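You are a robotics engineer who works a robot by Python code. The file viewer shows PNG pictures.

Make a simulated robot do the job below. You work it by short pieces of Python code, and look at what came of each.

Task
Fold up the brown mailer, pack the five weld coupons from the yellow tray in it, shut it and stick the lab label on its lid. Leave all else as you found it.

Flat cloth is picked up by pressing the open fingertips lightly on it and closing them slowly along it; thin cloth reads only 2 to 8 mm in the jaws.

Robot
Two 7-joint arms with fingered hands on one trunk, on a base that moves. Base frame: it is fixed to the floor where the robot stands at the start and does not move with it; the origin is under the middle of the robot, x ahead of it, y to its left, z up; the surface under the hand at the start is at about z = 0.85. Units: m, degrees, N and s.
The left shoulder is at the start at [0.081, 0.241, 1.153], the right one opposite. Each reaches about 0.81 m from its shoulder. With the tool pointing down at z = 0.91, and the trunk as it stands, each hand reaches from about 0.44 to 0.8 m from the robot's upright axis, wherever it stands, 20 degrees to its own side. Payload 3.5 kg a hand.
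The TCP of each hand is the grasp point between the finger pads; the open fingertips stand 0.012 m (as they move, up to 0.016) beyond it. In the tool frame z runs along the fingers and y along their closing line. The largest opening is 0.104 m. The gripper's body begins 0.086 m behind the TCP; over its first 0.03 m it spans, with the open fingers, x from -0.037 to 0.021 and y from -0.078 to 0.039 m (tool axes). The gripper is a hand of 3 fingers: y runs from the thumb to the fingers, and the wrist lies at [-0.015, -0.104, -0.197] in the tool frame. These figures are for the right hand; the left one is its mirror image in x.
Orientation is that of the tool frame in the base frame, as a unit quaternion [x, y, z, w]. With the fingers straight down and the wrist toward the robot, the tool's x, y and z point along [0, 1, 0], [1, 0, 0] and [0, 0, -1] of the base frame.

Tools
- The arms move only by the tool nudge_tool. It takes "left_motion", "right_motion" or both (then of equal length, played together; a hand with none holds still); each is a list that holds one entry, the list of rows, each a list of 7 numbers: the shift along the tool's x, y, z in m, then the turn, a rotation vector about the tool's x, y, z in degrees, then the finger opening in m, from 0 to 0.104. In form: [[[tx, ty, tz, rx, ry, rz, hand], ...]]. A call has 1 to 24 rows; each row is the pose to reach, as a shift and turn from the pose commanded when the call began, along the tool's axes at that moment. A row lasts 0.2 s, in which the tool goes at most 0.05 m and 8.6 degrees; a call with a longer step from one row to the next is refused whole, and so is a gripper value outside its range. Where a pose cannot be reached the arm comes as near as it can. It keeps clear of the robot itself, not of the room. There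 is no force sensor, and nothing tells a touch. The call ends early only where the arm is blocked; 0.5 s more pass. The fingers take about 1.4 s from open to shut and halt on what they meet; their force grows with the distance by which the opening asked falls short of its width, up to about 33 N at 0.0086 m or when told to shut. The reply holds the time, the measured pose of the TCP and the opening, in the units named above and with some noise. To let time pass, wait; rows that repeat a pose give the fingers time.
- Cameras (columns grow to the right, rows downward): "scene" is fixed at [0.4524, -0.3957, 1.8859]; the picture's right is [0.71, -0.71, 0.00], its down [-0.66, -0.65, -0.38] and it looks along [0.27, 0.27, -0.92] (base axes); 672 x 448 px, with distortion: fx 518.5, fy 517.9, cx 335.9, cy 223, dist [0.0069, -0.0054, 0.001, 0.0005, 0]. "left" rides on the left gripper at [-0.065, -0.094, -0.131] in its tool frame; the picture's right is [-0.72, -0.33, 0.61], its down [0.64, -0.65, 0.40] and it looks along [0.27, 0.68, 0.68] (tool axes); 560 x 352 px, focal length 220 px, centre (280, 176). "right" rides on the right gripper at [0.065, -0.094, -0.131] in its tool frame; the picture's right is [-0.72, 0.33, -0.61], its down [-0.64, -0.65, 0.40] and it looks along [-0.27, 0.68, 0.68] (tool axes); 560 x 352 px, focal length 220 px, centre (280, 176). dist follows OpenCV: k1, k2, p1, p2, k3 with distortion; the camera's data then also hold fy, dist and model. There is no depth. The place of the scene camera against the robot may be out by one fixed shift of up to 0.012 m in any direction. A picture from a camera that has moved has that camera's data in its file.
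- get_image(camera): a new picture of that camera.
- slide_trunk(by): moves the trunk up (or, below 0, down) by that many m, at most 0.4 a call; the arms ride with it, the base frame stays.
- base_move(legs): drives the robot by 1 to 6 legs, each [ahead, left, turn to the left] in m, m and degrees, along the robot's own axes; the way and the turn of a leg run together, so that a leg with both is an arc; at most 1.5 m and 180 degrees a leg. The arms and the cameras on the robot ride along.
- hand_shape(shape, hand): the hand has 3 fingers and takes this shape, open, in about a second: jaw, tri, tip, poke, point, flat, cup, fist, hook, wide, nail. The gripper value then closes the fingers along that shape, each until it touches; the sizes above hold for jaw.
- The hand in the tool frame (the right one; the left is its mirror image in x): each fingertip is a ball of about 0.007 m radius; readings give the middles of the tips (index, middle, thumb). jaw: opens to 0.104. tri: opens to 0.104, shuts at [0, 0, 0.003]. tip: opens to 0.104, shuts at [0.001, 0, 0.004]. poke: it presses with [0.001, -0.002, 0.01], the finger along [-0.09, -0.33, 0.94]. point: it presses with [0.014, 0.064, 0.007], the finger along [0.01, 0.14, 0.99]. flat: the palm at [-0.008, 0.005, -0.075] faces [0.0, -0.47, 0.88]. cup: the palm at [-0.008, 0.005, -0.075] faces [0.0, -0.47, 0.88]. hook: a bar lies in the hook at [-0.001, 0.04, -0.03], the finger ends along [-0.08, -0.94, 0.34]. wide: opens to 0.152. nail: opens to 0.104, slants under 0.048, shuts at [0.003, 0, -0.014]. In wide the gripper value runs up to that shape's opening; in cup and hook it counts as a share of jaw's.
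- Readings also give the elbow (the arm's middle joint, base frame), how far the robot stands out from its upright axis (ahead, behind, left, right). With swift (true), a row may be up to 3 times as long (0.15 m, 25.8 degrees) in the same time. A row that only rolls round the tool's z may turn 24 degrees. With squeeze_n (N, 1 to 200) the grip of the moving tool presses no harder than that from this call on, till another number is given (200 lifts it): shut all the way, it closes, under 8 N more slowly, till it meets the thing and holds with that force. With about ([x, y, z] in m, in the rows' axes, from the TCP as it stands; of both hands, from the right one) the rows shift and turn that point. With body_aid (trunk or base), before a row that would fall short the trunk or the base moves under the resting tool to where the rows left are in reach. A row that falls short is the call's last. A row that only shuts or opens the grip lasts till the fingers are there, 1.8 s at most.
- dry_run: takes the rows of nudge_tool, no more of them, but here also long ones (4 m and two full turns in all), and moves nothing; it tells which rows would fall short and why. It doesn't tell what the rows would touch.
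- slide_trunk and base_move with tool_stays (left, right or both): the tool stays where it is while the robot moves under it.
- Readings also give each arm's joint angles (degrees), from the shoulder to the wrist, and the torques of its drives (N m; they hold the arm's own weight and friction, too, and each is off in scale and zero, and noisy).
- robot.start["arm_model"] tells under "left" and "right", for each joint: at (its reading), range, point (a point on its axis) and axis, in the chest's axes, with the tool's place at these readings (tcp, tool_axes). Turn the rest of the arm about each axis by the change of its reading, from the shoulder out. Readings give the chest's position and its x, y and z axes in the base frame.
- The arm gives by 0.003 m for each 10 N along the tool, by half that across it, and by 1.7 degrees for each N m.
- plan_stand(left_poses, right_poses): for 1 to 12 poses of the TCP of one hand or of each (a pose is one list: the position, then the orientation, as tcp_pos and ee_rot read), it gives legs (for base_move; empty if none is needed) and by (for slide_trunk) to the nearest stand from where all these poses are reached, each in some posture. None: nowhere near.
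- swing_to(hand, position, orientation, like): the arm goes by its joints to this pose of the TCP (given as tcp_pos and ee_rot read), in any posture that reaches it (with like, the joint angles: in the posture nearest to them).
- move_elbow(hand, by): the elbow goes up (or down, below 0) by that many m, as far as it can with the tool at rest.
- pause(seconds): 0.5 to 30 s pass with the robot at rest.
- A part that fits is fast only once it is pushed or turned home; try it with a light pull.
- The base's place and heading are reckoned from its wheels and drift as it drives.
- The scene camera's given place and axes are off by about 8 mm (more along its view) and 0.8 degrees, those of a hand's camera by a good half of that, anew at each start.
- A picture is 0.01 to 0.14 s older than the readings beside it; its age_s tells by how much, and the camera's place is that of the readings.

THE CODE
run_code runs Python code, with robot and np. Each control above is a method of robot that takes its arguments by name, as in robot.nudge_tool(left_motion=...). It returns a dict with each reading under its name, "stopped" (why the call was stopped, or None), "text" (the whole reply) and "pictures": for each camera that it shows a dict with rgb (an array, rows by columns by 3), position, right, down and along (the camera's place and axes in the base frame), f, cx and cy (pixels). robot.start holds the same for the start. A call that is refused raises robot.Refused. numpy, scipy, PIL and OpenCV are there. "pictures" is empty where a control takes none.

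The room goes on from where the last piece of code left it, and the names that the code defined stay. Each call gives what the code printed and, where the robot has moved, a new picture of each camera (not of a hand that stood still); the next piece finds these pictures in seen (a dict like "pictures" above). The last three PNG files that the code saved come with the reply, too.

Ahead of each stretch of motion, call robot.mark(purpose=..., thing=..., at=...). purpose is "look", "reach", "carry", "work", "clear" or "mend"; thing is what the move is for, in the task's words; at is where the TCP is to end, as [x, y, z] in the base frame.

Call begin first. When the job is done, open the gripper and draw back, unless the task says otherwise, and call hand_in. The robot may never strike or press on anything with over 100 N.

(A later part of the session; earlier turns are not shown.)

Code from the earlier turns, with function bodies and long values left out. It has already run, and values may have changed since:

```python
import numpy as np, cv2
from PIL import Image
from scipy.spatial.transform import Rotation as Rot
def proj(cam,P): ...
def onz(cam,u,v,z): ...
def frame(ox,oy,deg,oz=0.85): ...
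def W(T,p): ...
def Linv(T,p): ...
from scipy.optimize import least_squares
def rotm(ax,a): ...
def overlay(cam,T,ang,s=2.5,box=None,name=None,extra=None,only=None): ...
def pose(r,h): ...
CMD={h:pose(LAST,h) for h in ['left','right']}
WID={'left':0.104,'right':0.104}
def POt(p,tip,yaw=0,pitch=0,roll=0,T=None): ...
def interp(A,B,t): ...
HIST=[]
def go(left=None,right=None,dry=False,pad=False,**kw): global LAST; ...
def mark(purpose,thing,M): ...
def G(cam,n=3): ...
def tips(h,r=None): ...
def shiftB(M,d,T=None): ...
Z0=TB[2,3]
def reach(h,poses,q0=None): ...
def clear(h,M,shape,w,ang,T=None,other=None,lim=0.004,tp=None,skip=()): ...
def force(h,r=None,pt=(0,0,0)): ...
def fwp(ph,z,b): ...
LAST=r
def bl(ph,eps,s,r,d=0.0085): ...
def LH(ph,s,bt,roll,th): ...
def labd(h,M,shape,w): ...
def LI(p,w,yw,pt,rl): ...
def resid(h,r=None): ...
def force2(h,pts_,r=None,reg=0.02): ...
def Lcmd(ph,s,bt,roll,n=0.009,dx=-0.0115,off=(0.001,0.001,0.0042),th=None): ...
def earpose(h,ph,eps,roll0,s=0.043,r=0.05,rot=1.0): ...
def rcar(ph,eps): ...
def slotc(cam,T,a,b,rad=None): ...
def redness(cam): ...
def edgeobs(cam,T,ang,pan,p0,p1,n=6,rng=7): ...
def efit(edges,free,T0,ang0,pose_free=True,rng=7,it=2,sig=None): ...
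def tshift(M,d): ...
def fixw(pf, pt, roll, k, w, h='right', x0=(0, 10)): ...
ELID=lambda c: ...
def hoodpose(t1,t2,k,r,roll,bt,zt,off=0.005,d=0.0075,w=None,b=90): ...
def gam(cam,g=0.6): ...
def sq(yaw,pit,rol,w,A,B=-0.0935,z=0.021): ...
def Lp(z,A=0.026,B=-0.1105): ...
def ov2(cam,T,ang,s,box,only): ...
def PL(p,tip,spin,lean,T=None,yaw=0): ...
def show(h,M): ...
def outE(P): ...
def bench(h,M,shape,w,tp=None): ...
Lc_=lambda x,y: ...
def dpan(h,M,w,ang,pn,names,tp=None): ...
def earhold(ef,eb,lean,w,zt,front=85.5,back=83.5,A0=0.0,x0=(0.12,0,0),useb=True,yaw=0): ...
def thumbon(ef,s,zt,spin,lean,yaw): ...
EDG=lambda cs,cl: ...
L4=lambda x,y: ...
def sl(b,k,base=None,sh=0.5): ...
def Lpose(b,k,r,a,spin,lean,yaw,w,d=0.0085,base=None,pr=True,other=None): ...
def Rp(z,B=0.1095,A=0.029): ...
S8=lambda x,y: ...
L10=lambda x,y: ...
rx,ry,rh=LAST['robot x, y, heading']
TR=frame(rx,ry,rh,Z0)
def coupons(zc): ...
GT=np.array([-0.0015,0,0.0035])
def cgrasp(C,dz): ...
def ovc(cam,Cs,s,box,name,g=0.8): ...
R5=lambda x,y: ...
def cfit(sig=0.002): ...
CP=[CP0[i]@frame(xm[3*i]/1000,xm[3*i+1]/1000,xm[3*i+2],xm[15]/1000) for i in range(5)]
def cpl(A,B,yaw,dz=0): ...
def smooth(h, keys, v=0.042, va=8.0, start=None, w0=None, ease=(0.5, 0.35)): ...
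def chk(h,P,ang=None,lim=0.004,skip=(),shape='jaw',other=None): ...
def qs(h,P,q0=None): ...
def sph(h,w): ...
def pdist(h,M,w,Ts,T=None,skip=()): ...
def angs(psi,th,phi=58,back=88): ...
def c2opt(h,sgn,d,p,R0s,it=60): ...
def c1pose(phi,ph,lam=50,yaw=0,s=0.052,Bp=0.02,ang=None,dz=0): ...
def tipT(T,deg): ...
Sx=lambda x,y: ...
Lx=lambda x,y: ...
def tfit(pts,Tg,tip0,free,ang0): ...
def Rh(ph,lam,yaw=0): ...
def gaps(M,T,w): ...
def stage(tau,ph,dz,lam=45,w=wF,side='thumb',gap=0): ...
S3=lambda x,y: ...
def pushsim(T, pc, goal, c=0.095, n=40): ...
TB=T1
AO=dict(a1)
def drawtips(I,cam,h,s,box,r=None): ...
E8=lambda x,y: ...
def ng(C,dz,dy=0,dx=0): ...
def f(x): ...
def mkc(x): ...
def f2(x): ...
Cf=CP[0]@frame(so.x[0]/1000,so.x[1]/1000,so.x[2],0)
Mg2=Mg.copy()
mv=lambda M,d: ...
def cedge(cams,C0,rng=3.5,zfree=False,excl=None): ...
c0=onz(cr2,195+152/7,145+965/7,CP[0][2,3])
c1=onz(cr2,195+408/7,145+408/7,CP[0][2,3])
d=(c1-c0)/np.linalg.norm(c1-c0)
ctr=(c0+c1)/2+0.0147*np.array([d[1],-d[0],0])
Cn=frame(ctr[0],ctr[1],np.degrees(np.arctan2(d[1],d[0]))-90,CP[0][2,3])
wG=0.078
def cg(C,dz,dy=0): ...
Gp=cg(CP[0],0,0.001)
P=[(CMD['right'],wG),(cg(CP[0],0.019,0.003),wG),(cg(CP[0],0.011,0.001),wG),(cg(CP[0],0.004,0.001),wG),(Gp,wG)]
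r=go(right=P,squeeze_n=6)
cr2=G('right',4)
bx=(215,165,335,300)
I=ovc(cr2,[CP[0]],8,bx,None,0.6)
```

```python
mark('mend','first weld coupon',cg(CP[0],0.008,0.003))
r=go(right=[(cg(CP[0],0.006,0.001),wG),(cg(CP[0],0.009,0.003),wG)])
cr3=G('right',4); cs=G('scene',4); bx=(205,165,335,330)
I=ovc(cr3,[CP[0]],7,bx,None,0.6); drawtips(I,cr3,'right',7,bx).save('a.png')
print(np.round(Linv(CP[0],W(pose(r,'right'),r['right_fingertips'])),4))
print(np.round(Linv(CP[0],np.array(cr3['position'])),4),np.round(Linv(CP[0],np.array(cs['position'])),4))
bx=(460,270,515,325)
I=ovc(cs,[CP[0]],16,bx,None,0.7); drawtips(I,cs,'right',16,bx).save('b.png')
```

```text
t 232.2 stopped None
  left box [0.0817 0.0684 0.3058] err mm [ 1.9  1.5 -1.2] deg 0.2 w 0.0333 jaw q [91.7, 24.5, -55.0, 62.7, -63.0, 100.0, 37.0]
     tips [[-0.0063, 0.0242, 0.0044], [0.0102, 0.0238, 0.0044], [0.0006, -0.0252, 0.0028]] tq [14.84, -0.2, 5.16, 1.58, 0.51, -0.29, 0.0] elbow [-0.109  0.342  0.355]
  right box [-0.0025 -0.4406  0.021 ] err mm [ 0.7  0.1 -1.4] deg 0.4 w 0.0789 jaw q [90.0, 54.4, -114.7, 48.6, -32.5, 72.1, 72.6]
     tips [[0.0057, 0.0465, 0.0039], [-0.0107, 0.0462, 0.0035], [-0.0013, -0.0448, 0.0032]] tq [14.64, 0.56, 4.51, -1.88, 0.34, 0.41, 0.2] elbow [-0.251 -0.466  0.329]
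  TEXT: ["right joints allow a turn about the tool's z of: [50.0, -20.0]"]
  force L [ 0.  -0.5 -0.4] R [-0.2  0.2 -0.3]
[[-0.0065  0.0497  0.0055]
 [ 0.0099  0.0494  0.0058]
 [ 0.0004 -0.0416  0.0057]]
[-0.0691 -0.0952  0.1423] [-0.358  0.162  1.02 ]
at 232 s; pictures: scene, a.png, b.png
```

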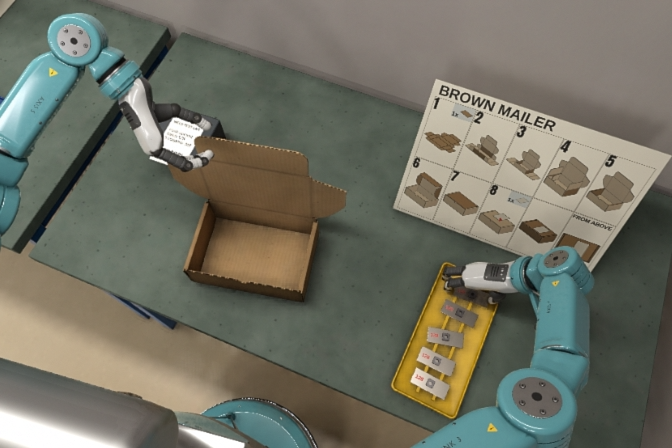

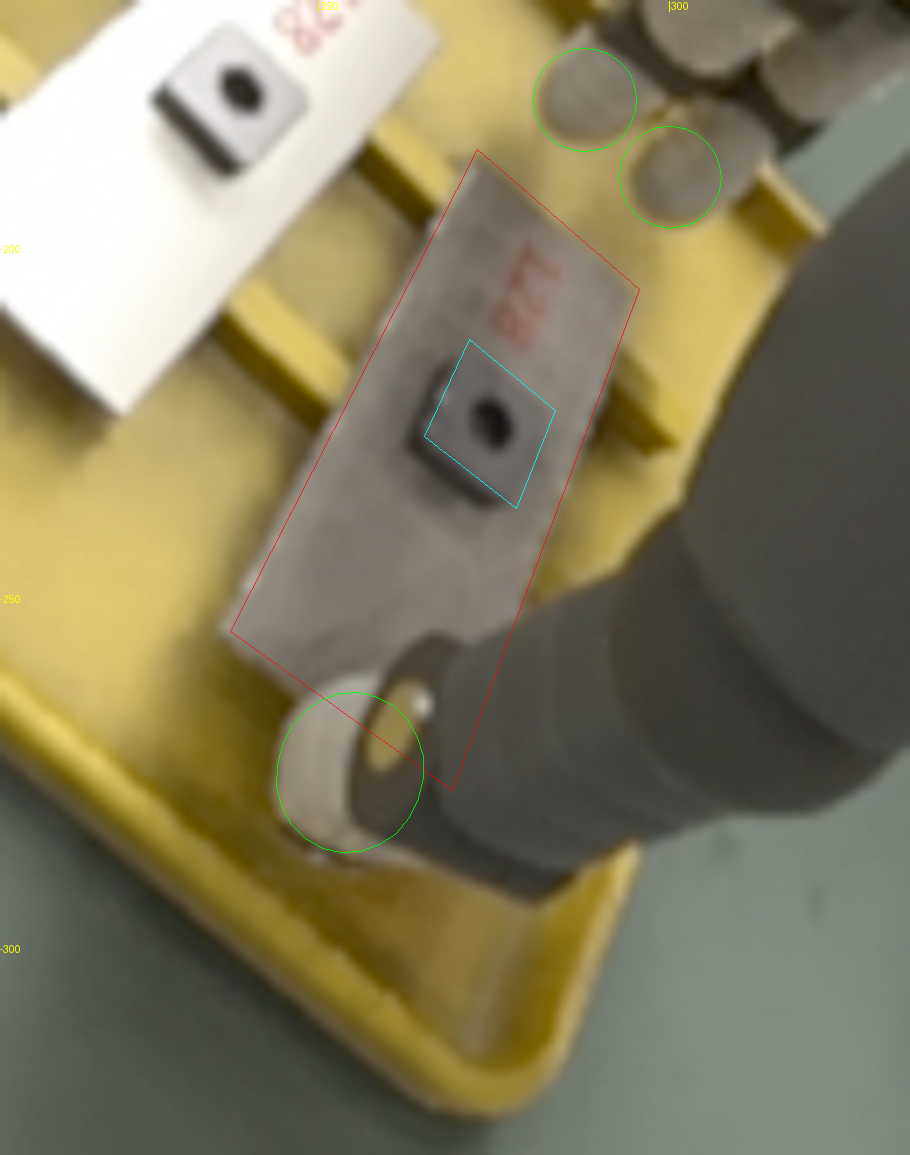

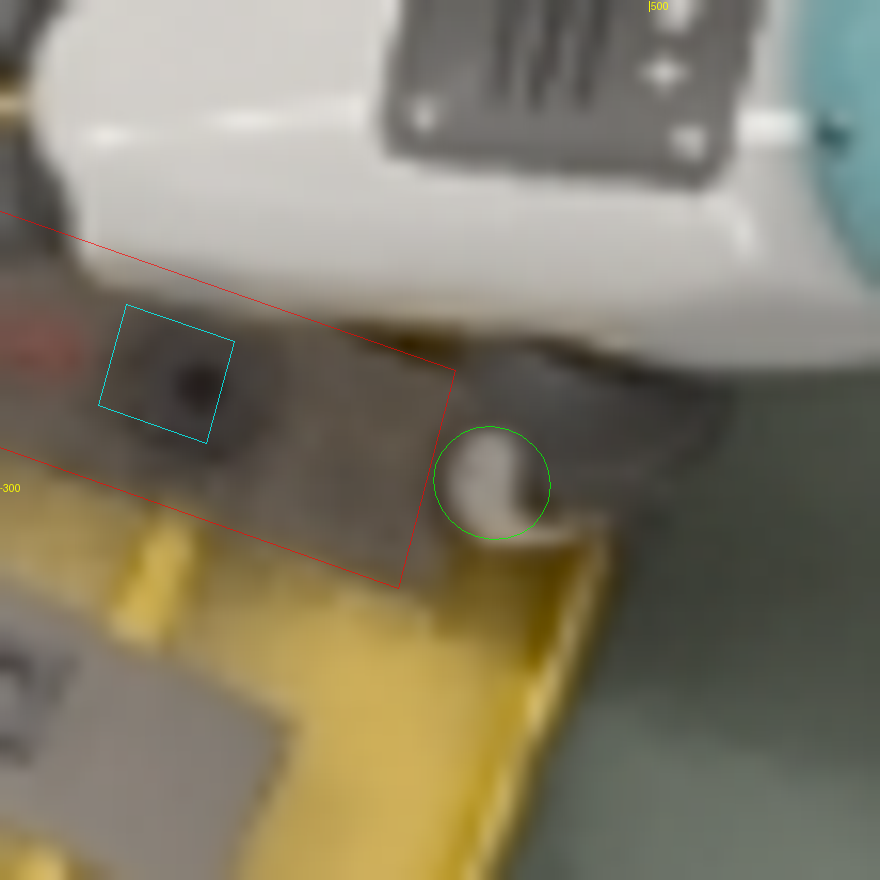

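```python
for i,r in enumerate(HIST):
    for h in ('left','right'):
        if r[h+'_shape']=='nail':
            tp=W(pose(r,h),r[h+'_fingertips']); 
            if tp[:,2].min()-Z0<0.016: print(i,h,round(r[h+'_gripper_width'],4),np.round(r[h+'_fingertips'],4).tolist(),'z',np.round(tp[:,2]-Z0,4),'F',force(h,r),'zt',np.round(pose(r,h)[2,:3],2))
```

```text
1 right 0.0404 [[0.0006, 0.0265, -0.0136], [-0.0084, -0.0034, -0.0464], [0.0016, -0.0276, -0.0145]] z [ 0.0158  0.0327 -0.0065] F [-1.9 -0.5  1.5] zt [ 0.    0.43 -0.9 ]
15 right 0.0408 [[0.0006, 0.0265, -0.0136], [-0.0084, -0.0034, -0.0464], [0.0009, -0.0277, -0.0151]] z [0.0193 0.0493 0.016 ] F [ 0.2 -0.5 -0. ] zt [ 0.    0.09 -1.  ]
16 right 0.0416 [[0.0006, 0.0265, -0.0136], [-0.0084, -0.0034, -0.0464], [0.0006, -0.0284, -0.0154]] z [0.0099 0.04   0.007 ] F [-0.5  1.7  0.5] zt [ 0.    0.09 -1.  ]
18 right 0.0406 [[0.0006, 0.0265, -0.0136], [-0.0084, -0.0034, -0.0464], [0.0012, -0.0288, -0.0149]] z [0.0129 0.0429 0.0093] F [-0.5 -0.6  0.5] zt [-0.    0.09 -1.  ]
32 right 0.0403 [[0.0008, 0.0274, -0.0143], [-0.0095, -0.0042, -0.0474], [0.0011, -0.0282, -0.0152]] z [0.0111 0.0415 0.0074] F [ 1.3  9.2 -7.9] zt [-0.    0.08 -1.  ]
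at 232 s; pictures: none, as the robot has not moved
```

```python
CP[0]=cedge([(cr3,None)],CP[0])
GN=np.array([0.0012,-0.0005,-0.0145]); wN=0.025
def nl(C,dz,dy=0,dx=0): return POt((dx,dy,0.0075+dz),GN,90,0,0,T=C)
mark('mend','first weld coupon',nl(CP[0],0.003))
Mu=nl(CP[0],0.030); print(np.round(Linv(CP[0],Mu[:3,3]),4),np.round(Linv(CP[0],CMD['right'][:3,3]),4))
r=go(right=[(Mu,wG)])
r=robot.hand_shape(shape='nail',hand='right'); WID['right']=0.104; LAST=r; HIST.append(r); print(r['stopped'],r['right_gripper_width'],r['right_fingertips'])
r=go(right=[(Mu,wN),(nl(CP[0],0.012),wN),(nl(CP[0],0.0035),wN)],squeeze_n=5)
cr3=G('right',4); bx=(205,145,335,310)
I=ovc(cr3,[CP[0]],7,bx,None,0.6); drawtips(I,cr3,'right',7,bx).save('a.png')
print(np.round(Linv(CP[0],W(pose(r,'right'),r['right_fingertips'])),4))
```

```text
n 24 shift [-0.6 -0.8] -1.5 rms 0.94
[0.0012 0.0005 0.023 ] [-0.001   0.0038  0.0105]
t 232.8 stopped None
  left box [0.0813 0.0682 0.306 ] err mm [ 1.6  1.4 -1. ] deg 0.2 w 0.0333 jaw q [91.6, 24.5, -55.0, 62.7, -63.0, 100.0, 37.0]
     tips [[-0.0063, 0.0242, 0.0044], [0.0102, 0.0238, 0.0044], [0.0006, -0.0252, 0.0028]] tq [14.13, -0.36, 5.3, 1.58, 0.48, -0.3, 0.01] elbow [-0.109  0.342  0.355]
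  right box [-0.0013 -0.4431  0.0338] err mm [ 0.3  1.2 -1.1] deg 0.2 w 0.0811 jaw q [92.1, 55.8, -115.0, 50.5, -33.4, 71.6, 74.9]
     tips [[0.0057, 0.0465, 0.0039], [-0.0107, 0.0462, 0.0035], [0.0009, -0.0467, 0.0037]] tq [14.44, 0.61, 4.58, -1.63, 0.26, 0.39, 0.3] elbow [-0.254 -0.47   0.334]
  TEXT: ["right joints allow a turn about the tool's z of: [50.0, -20.0]"]
  force L [ 0.  -0.8 -0.7] R [-0.5 -0.1 -0.3]
None 0.0923 [[0.0004, 0.0578, 0.0018], [-0.0081, -0.0028, -0.0459], [0.0003, -0.06, 0.0025]]
t 236.9 stopped None
  left box [0.0815 0.0682 0.3056] err mm [ 1.8  1.4 -1.4] deg 0.1 w 0.0333 jaw q [91.6, 24.5, -55.0, 62.7, -63.0, 100.0, 37.0]
     tips [[-0.0063, 0.0242, 0.0044], [0.0102, 0.0238, 0.0044], [0.0006, -0.0252, 0.0028]] tq [14.9, -0.48, 5.31, 1.61, 0.48, -0.31, -0.01] elbow [-0.109  0.342  0.355]
  right box [-0.0026 -0.4444  0.0075] err mm [-1.  -0.1 -0.9] deg 0.2 w 0.0257 nail q [87.5, 53.5, -113.8, 46.3, -31.8, 71.0, 71.7]
     tips [[0.0023, 0.0204, -0.0138], [-0.0088, -0.0046, -0.0472], [0.0021, -0.0201, -0.0148]] tq [15.09, 1.21, 4.24, -1.06, 0.22, 0.2, 0.29] elbow [-0.248 -0.464  0.316]
  TEXT: ["right joints allow a turn about the tool's z of: [50.0, -20.0]"]
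  force L [-0.  -0.7 -0.3] R [ 0.5  0.3 -1.3]
[[-0.002   0.0206  0.0094]
 [ 0.0092 -0.0043  0.0428]
 [-0.0018 -0.0199  0.0104]]
at 237 s; pictures: scene, right, a.png
```

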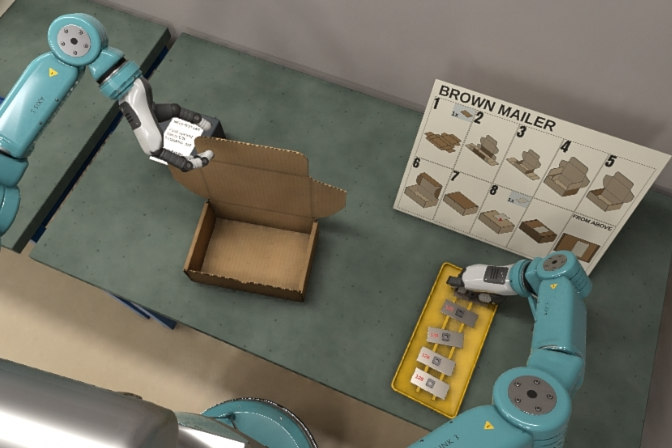

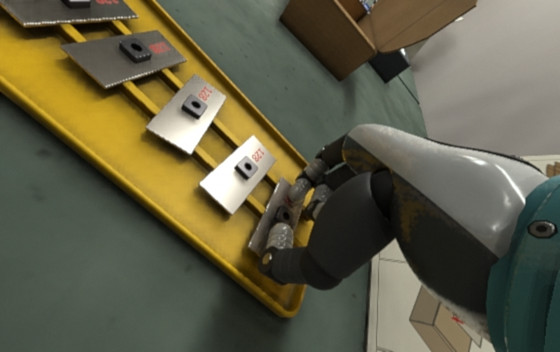

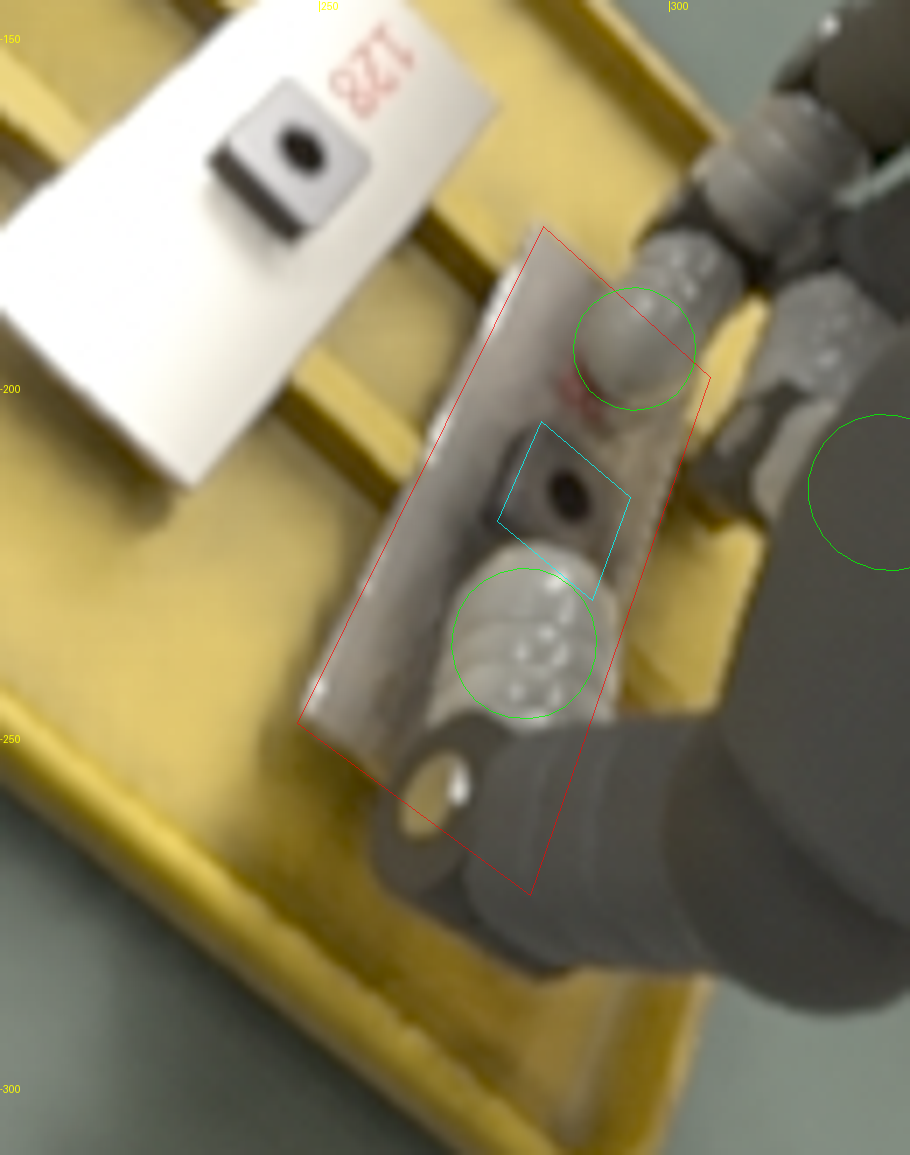

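```python
def nl(C,dz,dy=0,dx=0): return POt((dx+0.001,dy,0.0075+dz),GN,90,1.3,0,T=C)
Gp=nl(CP[0],0.0003)
mark('reach','first weld coupon',Gp)
r=go(right=[(Gp,wN)]); F1=force('right'); print(np.round(Linv(CP[0],W(pose(r,'right'),r['right_fingertips'])),4))
r=go(right=[(Gp,0.0)],squeeze_n=5)
cr3=G('right',4); bx=(205,145,335,310)
I=ovc(cr3,[CP[0]],7,bx,None,0.6); drawtips(I,cr3,'right',7,bx).save('a.png')
print(np.round(Linv(CP[0],W(pose(r,'right'),r['right_fingertips'])),4))
```

```text
t 238.2 stopped None
  left box [0.0815 0.0684 0.3056] err mm [ 1.8  1.5 -1.4] deg 0.1 w 0.0333 jaw q [91.6, 24.5, -55.0, 62.7, -63.0, 100.0, 37.0]
     tips [[-0.0063, 0.0242, 0.0044], [0.0102, 0.0238, 0.0044], [0.0006, -0.0252, 0.0028]] tq [14.83, -0.67, 5.16, 1.54, 0.49, -0.28, 0.0] elbow [-0.109  0.342  0.355]
  right box [ 0.0003 -0.4435  0.0039] err mm [ 0.9  0.6 -1.3] deg 0.3 w 0.0251 nail q [86.2, 52.7, -113.0, 44.1, -30.5, 71.9, 70.3]
     tips [[0.0023, 0.0183, -0.0139], [-0.0088, -0.0046, -0.0472], [0.0025, -0.0202, -0.0151]] tq [14.43, 1.44, 3.62, -1.18, 0.1, 0.36, 0.29] elbow [-0.244 -0.463  0.316]
  TEXT: ["right joints allow a turn about the tool's z of: [60.0, -10.0]"]
  force L [-0.2 -0.8 -0.6] R [-0.4  0.4 -2.1]
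[[ 0.0007  0.0197  0.0062]
 [ 0.0118 -0.0039  0.0391]
 [ 0.0004 -0.0189  0.0067]]
t 238.9 stopped None
  left box [0.0814 0.0683 0.3056] err mm [ 1.6  1.5 -1.4] deg 0.1 w 0.0333 jaw q [91.6, 24.5, -55.0, 62.7, -63.0, 100.0, 37.0]
     tips [[-0.0063, 0.0242, 0.0044], [0.0102, 0.0238, 0.0044], [0.0006, -0.0252, 0.0028]] tq [14.77, -0.22, 5.19, 1.58, 0.55, -0.31, -0.02] elbow [-0.109  0.342  0.355]
  right box [ 0.0001 -0.4436  0.0041] err mm [ 0.7  0.5 -1.1] deg 0.3 w 0.0139 nail q [86.2, 52.7, -113.0, 44.2, -30.5, 72.0, 70.3]
     tips [[0.0033, 0.012, -0.0144], [-0.0088, -0.0046, -0.0472], [0.0016, -0.0138, -0.0148]] tq [13.57, 1.21, 3.59, -1.46, 0.1, 0.27, 0.22] elbow [-0.244 -0.463  0.316]
  TEXT: ["right joints allow a turn about the tool's z of: [60.0, -10.0]"]
  force L [-0.  -0.6 -0.3] R [-0.   0.5 -3.3]
[[-0.0005  0.0132  0.0068]
 [ 0.0116 -0.004   0.0393]
 [ 0.0012 -0.0126  0.0068]]
at 239 s; pictures: scene, right, a.png
```

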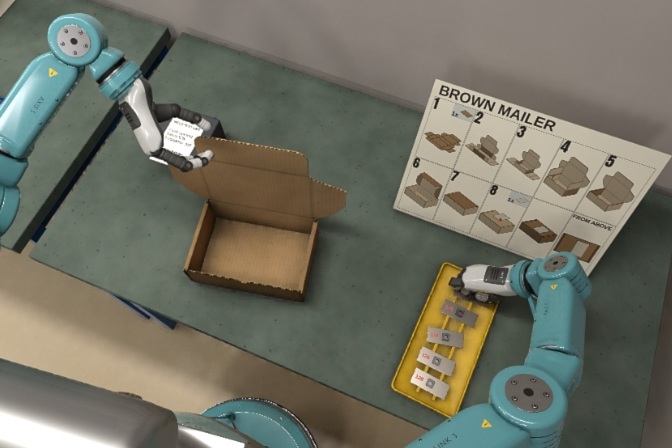

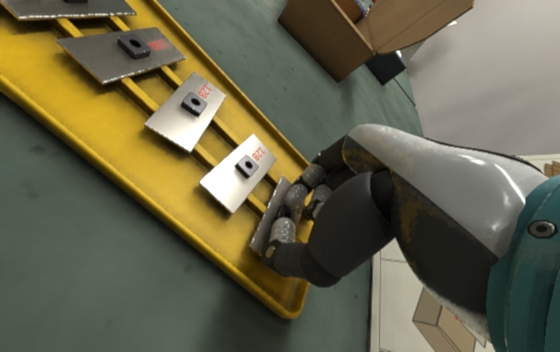

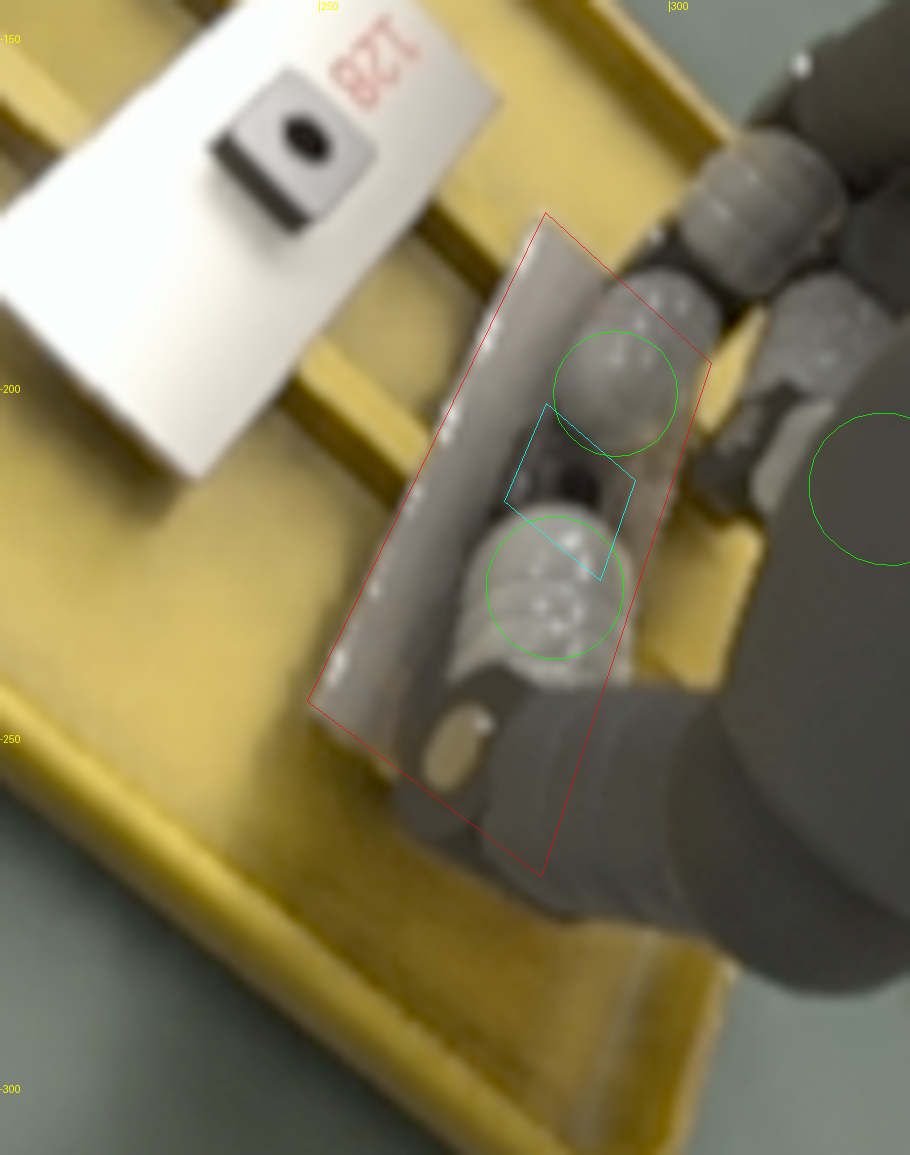

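```python
P=[(nl(CP[0],0.005,0.001),0.0),(nl(CP[0],0.012,0.002),0.0),(nl(CP[0],0.020,0.004),0.0)]
mark('carry','first weld coupon',P[-1][0])
r=go(right=P)
cr3=G('right',4); bx=(205,145,335,310)
Ch=pose(r,'right')@np.linalg.inv(Gp)@CP[0]
I=ovc(cr3,[Ch],7,bx,None,0.6); drawtips(I,cr3,'right',7,bx).save('a.png')
```

```text
t 240.0 stopped None
  left box [0.0817 0.0682 0.3056] err mm [ 1.9  1.4 -1.4] deg 0.1 w 0.0333 jaw q [91.7, 24.5, -54.9, 62.7, -63.0, 100.0, 37.1]
     tips [[-0.0063, 0.0242, 0.0044], [0.0102, 0.0238, 0.0044], [0.0006, -0.0252, 0.0028]] tq [15.23, -0.47, 5.27, 1.71, 0.52, -0.3, -0.04] elbow [-0.109  0.342  0.355]
  right box [-0.0003 -0.4396  0.0239] err mm [-0.5  0.6 -1. ] deg 0.3 w 0.008 nail q [91.2, 54.5, -116.9, 48.8, -29.8, 71.1, 72.5]
     tips [[0.0033, 0.0106, -0.0129], [-0.0089, -0.0042, -0.0543], [0.0036, -0.014, -0.014]] tq [14.67, 0.55, 4.61, -1.98, 0.32, 0.42, 0.24] elbow [-0.248 -0.467  0.33 ]
  TEXT: ["right joints allow a turn about the tool's z of: [50.0, -20.0]"]
  force L [-0.2 -0.6 -0. ] R [-0.3 -0.   0.1]
at 240 s; pictures: scene, right, a.png
```

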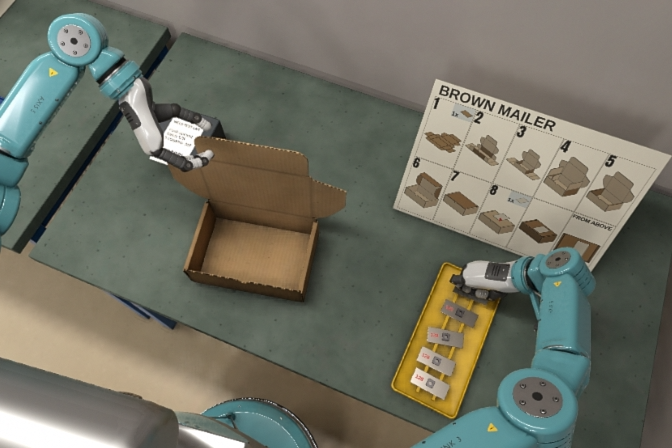

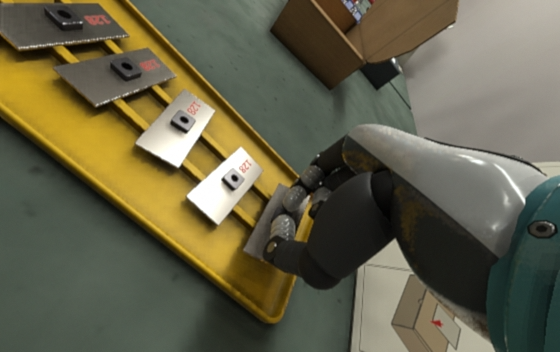

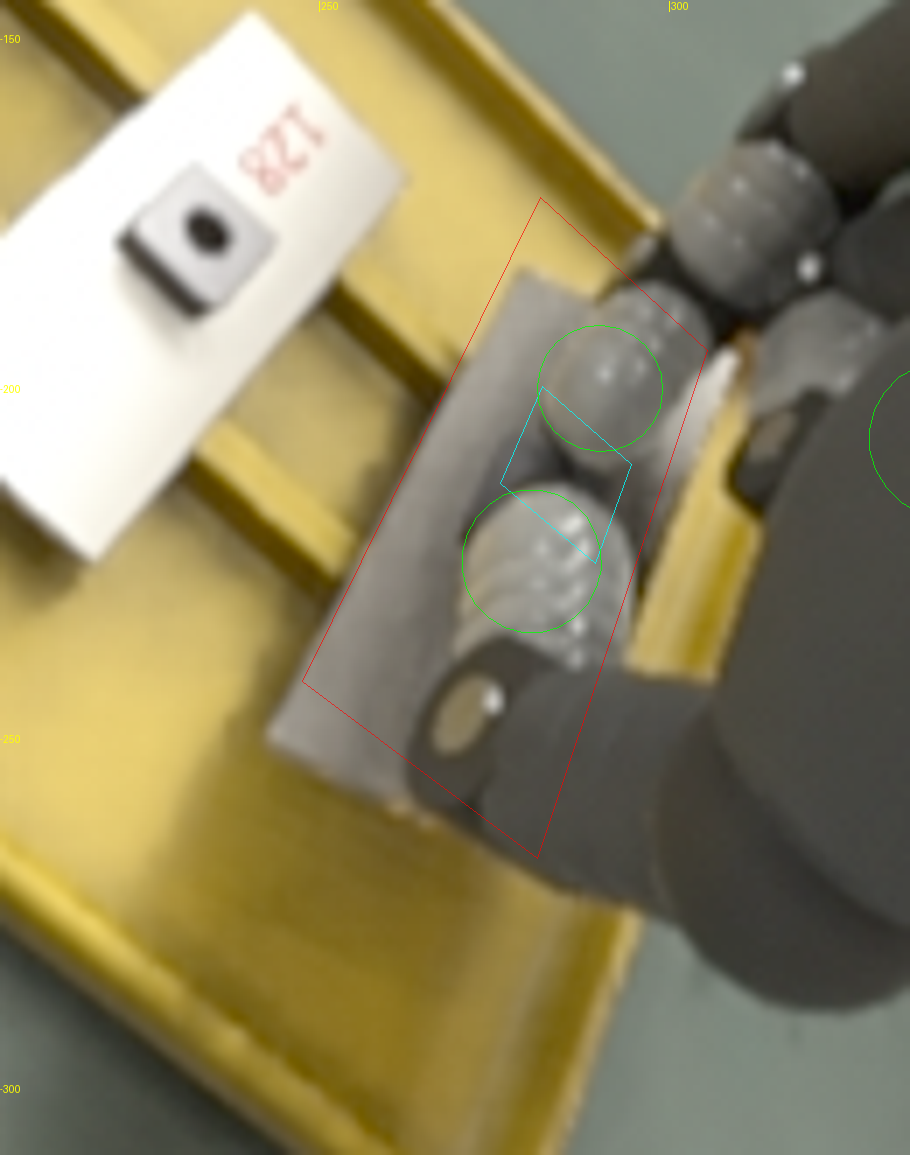

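```python
E7=lambda x,y:(205+(x+0.5)/7-0.5,145+(y+0.5)/7-0.5)
def mkh(x):
    M=np.eye(4); M[:3,:3]=Rot.from_rotvec(np.radians(x[3:6])).as_matrix(); p=np.array([0,0,0.004]); M[:3,3]=p-M[:3,:3]@p+x[:3]/1000; return Ch@M
def f(x):
    C=mkh(x); return np.r_[(proj(cr3,W(C,[(-.0147,-.035,0),(-.0147,.035,0),(.0147,.035,0)]))-np.array([E7(268,738),E7(522,266),E7(738,350)])).ravel(),x[:3]*0.4,x[3:]*np.array([0.1,0.02,0.1])]
so=least_squares(f,np.zeros(6)); print(np.round(so.x,1),np.round(so.fun,1)); Chh=mkh(so.x)
print(np.round(Linv(Chh,W(pose(LAST,'right'),LAST['right_fingertips'])),4))
def cpl(A,B,dz=0): return POt((A,B,0.003+0.0015+0.0072+dz),GN,90,1.3,0)
PLC=[(0.020,0.038),(-0.018,0.038),(0.024,-0.042),(-0.009,-0.042),(-0.042,-0.042)]
for A,B in PLC: print(A,B,clear('right',cpl(A,B),'nail',0.028,AO,lim=0.015,skip=('table','base')),'|',clear('right',cpl(A,B,0.06),'nail',0.028,AO,lim=0.015,skip=('table','base')))
def carry(A,B,dz=0.004,start=None,v=0.04):
    S=CMD['right'] if start is None else start; E=cpl(A,B,dz); s=Linv(TB,S[:3,3]); e=Linv(TB,E[:3,3])
    def at(t,p): M=interp(S,E,t); M[:3,3]=W(TB,p); return M
    return smooth('right',[(at(0.1,(s[0],s[1]+0.03,0.085)),0.0),(at(0.6,(0.5*(min(s[0],0.01)+e[0]),-0.22,0.112)),0.0),(at(0.95,(e[0],-0.09,0.112)),0.0),(at(1,(e[0],e[1],0.112 if B<0 else 0.095)),0.0),(E,0.0)],v=v,start=S,w0=0.0,ease=(0.4,0.22))
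P=carry(*PLC[0],0.008)
def chkn(P,hold=True):
    rr=reach('right',[p[0] for p in P])
    for (M,w),m in zip(P,rr):
        q=Linv(TB,W(M,GN)); cl_=''
        if hold and -0.16<q[1]<-0.068: cl_='coupon over wall %.0f'%((q[2]-0.02-0.076)*1000)
        print(np.round(q,3),m,clear('right',M,'nail',max(w,0.014),AO,lim=0.012,skip=('TRAY','table','base'),other=('left',CMD['left'],'jaw',0.034)),cl_)
chkn(P); _=go(right=P,dry=True)
```

```text
[ -0.3  -2.3  -1.8  -0.9 -31.1  -1.7] [ 0.2 -0.1 -0.2 -0.1  0.3  0.  -0.1 -0.9 -0.7 -0.1 -0.6 -0.2]
[[ 0.0012  0.0133  0.0083]
 [ 0.0333 -0.0023  0.0368]
 [ 0.0018 -0.0113  0.0084]]
0.02 0.038 wrist|lid:4 index3|inL:7 index2|inL:8 index3|beL:11 index2|beL:12 wrist|tuck:12 index3|outL:13 index2|outL:14 wrist|duR:14 | wrist|tuck:10
-0.018 0.038 index3|inL:7 index2|inL:8 index3|feL:11 index2|feL:12 index3|outL:13 index2|outL:14 | 
0.024 -0.042 wrist|duR:0 thumb3|inR:3 thumb2|inR:5 thumb3|beR:7 thumb3|stR:9 thumb2|beR:9 thumb3|outR:9 thumb2|outR:11 flange|duR:13 flange|lid:14 | thumb2|stR:14 thumb2|inR:14
-0.009 -0.042 thumb3|inR:3 thumb2|inR:5 thumb3|feR:7 thumb3|stR:9 thumb2|feR:9 thumb3|outR:9 thumb2|outR:11 thumb3|beR:13 thumb2|beR:15 | thumb2|stR:14 thumb2|inR:14
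-0.042 -0.042 thumb3|inR:3 thumb2|inR:5 thumb3|feR:7 palm|front:9 thumb3|stR:9 thumb2|feR:9 thumb3|outR:9 thumb3|front:11 thumb2|outR:11 index3|front:14 | thumb2|stR:14 thumb2|inR:14
[-0.001 -0.43   0.056] 42  
[-0.    -0.408  0.079] 41  
[ 0.001 -0.374  0.098] 42  
[ 0.003 -0.337  0.109] 44  
[ 0.005 -0.299  0.115] 46  
[ 0.007 -0.261  0.12 ] 48  
[ 0.01  -0.223  0.124] 50  
[ 0.013 -0.184  0.126] 50  
[ 0.015 -0.146  0.126] 47  coupon over wall 30
[ 0.018 -0.107  0.125] 44  coupon over wall 29
[ 0.019 -0.069  0.123] 41  coupon over wall 27
[ 0.02  -0.03   0.119] 39  
[0.02  0.006 0.106] 37  
[0.02  0.029 0.076] 38 wrist|tuck:11 
[0.02  0.036 0.048] 35 wrist|tuck:8 wrist|lid:8 
[0.02  0.038 0.031] 35 wrist|lid:6 wrist|tuck:7 index3|inL:12 
[0.02  0.038 0.02 ] 34 wrist|lid:5 wrist|tuck:10 index3|inL:12 
17 rows; every row is in reach
right fingertips at the last pose, as now bent (base frame): [[0.574, 0.028, 0.869], [0.593, 0.023, 0.909], [0.588, 0.008, 0.87]]
at 240 s; pictures: scene
```

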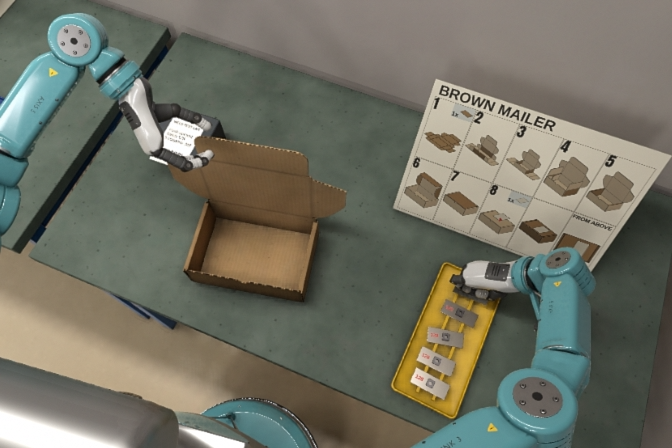

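```python
def cpl(A,B,dz=0):
    M=POt((A,B,0),GN,90,1.3,0); lean=5 if A>0.01 else 0
    M[:3,:3]=TB[:3,:3]@rotm([0,-1,0],np.radians(lean))@TB[:3,:3].T@M[:3,:3]; M[:3,3]=W(TB,[A,B,0.003+0.0015+0.0075+dz])-M[:3,:3]@GN; return M
PLC=[(0.022,0.038),(-0.018,0.038),(0.027,-0.038),(-0.007,-0.038),(-0.041,-0.038)]
for A,B in PLC: print(A,B,clear('right',cpl(A,B),'nail',0.028,AO,lim=0.015,skip=('table','base')))
P=carry(*PLC[0],0.008,v=0.036)+[(cpl(*PLC[0],0.004),0.0),(cpl(*PLC[0],0.0015),0.0)]
mark('carry','first weld coupon',P[-1][0])
r=go(right=P)
cr3=G('right',3); print(tips('right'))
Image.fromarray(np.asarray(gam(cr3,0.7)['rgb'])[120:330,180:380]).resize((1000,1050),Image.BICUBIC).save('a.png')
```

```text
0.022 0.038 index3|inL:7 index2|inL:8 index3|beL:11 index2|beL:12 index3|outL:13 index2|outL:14
-0.018 0.038 index3|inL:7 index2|inL:8 index3|feL:11 index2|feL:12 index3|outL:13 index2|outL:14
0.027 -0.038 thumb3|inR:7 thumb2|inR:9 thumb3|beR:11 thumb3|stR:12 thumb2|beR:13 wrist|duR:13 thumb3|outR:13
-0.007 -0.038 thumb3|inR:7 thumb2|inR:9 thumb3|feR:11 thumb3|stR:12 thumb2|feR:13 thumb3|outR:13 thumb3|beR:15
-0.041 -0.038 thumb3|inR:7 thumb2|inR:9 palm|front:10 thumb3|feR:11 thumb3|stR:12 thumb3|front:12 thumb2|feR:13 thumb3|outR:13
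t 244.8 stopped None
  left box [0.0814 0.068  0.3053] err mm [ 1.6  1.1 -1.7] deg 0.1 w 0.0333 jaw q [91.3, 24.4, -55.1, 62.6, -63.1, 99.8, 36.8]
     tips [[-0.0063, 0.0242, 0.0044], [0.0102, 0.0238, 0.0044], [0.0006, -0.0252, 0.0028]] tq [14.84, -0.39, 5.26, 1.71, 0.52, -0.28, 0.0] elbow [-0.111  0.339  0.353]
  right box [0.0268 0.0401 0.0004] err mm [2.3 1.3 1.2] deg 0.2 w 0.0074 nail q [93.8, 7.7, -121.3, 70.5, -46.3, 28.2, 119.4]
     tips [[0.0033, 0.0106, -0.0129], [-0.0087, -0.0031, -0.0575], [0.0018, -0.0139, -0.0138]] tq [15.14, -0.43, 3.43, 0.01, -0.23, -0.04, 0.28] elbow [-0.128 -0.259  0.333]
  TEXT: ["right joints allow a turn about the tool's z of: [20.0, -40.0]"]
  force L [-0.2 -0.6 -0.3] R [ 0.6  1.  -7.4]
[[0.02239685 0.05042445 0.01317756]
 [0.03045281 0.035681   0.05832822]
 [0.02377573 0.0259053  0.01364676]]
at 245 s; pictures: scene, right, a.png
```

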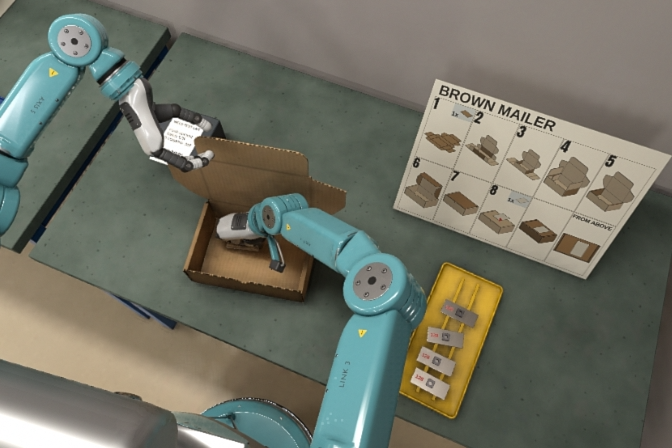

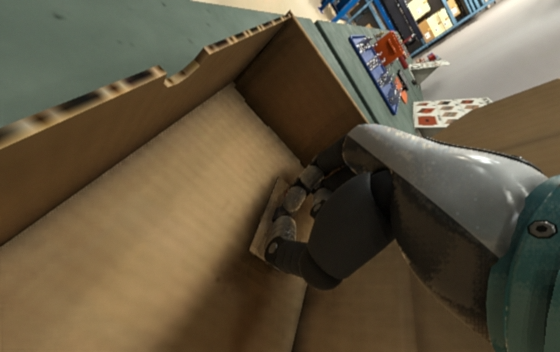

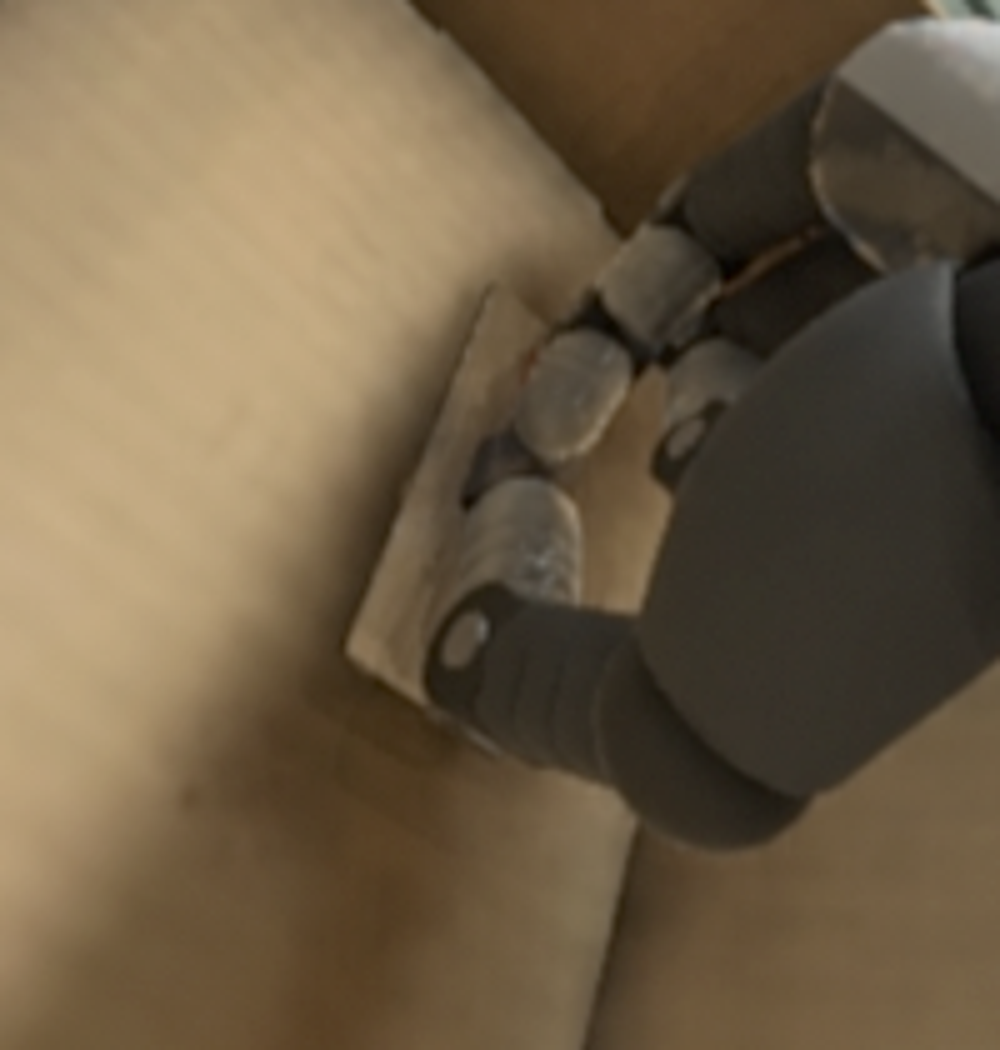

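```python
def nl(C,dz,dy=0,dx=0): return POt((dx+0.0004,dy,0.0075+dz),GN,90,1.3,0,T=C)
def back(i,dz=0.005):
    S=CMD['right']; E=nl(CP[i],dz); s=Linv(TB,S[:3,3]); e=Linv(TB,E[:3,3])
    def at(t,p): M=interp(S,E,t); M[:3,3]=W(TB,p); return M
    a0=min(s[0],0.012)
    return [(S,wN)]+smooth('right',[(at(0,(s[0],s[1],0.085 if s[1]>0 else 0.10)),wN),(at(0.15,(a0,-0.10,0.10)),wN),(at(0.6,(0.5*(a0+e[0]),-0.25,0.095)),wN),(at(1,(e[0],e[1],0.06)),wN),(E,wN)],v=0.046,start=S,w0=wN,ease=(0.35,0.22))
P=back(1); chkn(P,False)
rd=go(right=P,dry=True)
bad=[clear('right',M,'nail',w,AO,lim=0.005,skip=('TRAY','table','base')) for M,w in P]
if not any(bad) and 'every row' in rd['text']:
    mark('reach','second weld coupon',P[-1][0])
    r=go(right=P)
    cr3=G('right',4); cs=G('scene',3); bx=(205,145,335,310)
    Cn=cedge([(cr3,None)],CP[1])
    I=ovc(cr3,[Cn],7,bx,None,0.6); drawtips(I,cr3,'right',7,bx).save('a.png')
    print(np.round(Linv(Cn,W(pose(r,'right'),r['right_fingertips'])),4))
    overlay(gam(cs,0.8),TB,AO,3,(130,100,430,370),'b.png')
```

```text
[0.022 0.038 0.013] 33 index3|inL:8 index2|inL:9 index3|beL:12 
[0.022 0.037 0.033] 35 index3|inL:9 index2|inL:10 
[0.021 0.029 0.065] 37  
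[0.019 0.001 0.097] 36  
[ 0.015 -0.042  0.108] 37  
[ 0.01  -0.086  0.111] 39  
[ 0.004 -0.129  0.112] 42  
[-0.003 -0.173  0.112] 45  
[-0.011 -0.217  0.109] 47  
[-0.018 -0.26   0.105] 49  
[-0.025 -0.303  0.098] 52  
[-0.032 -0.346  0.09 ] 53  
[-0.038 -0.387  0.075] 50  
[-0.042 -0.412  0.055] 50  
[-0.044 -0.421  0.037] 50  
[-0.044 -0.423  0.024] 50  
16 rows; every row is in reach
right fingertips at the last pose, as now bent (base frame): [[0.791, -0.383, 0.874], [0.807, -0.393, 0.918], [0.799, -0.406, 0.875]]
t 249.2 stopped None
  left box [0.0816 0.068  0.3053] err mm [ 1.9  1.2 -1.7] deg 0.1 w 0.0333 jaw q [91.4, 24.4, -55.1, 62.7, -63.1, 99.9, 36.8]
     tips [[-0.0063, 0.0242, 0.0044], [0.0102, 0.0238, 0.0044], [0.0006, -0.0252, 0.0028]] tq [14.93, -0.89, 5.31, 1.69, 0.52, -0.31, 0.02] elbow [-0.111  0.339  0.353]
  right box [-0.0427 -0.4222  0.0077] err mm [-0.2 -0.1 -2.2] deg 0.2 w 0.0257 nail q [92.4, 66.4, -117.7, 71.1, -35.4, 56.7, 81.9]
     tips [[0.0026, 0.0202, -0.0147], [-0.0092, -0.0035, -0.0461], [0.0018, -0.021, -0.0154]] tq [13.23, 0.66, 5.02, -0.3, 0.15, 0.13, 0.34] elbow [-0.302 -0.497  0.34 ]
  TEXT: ["right joints allow a turn about the tool's z of: [40.0, -290.0]"]
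  force L [-0.3 -1.1 -0.4] R [ 0.2 -0.1 -1.3]
n 20 shift [-0.8 -2.2] -0.5 rms 0.97
[[-0.0005  0.0228  0.0109]
 [ 0.0116 -0.0015  0.0418]
 [ 0.0006 -0.0184  0.0108]]
at 249 s; pictures: scene, right, a.png, b.png
```

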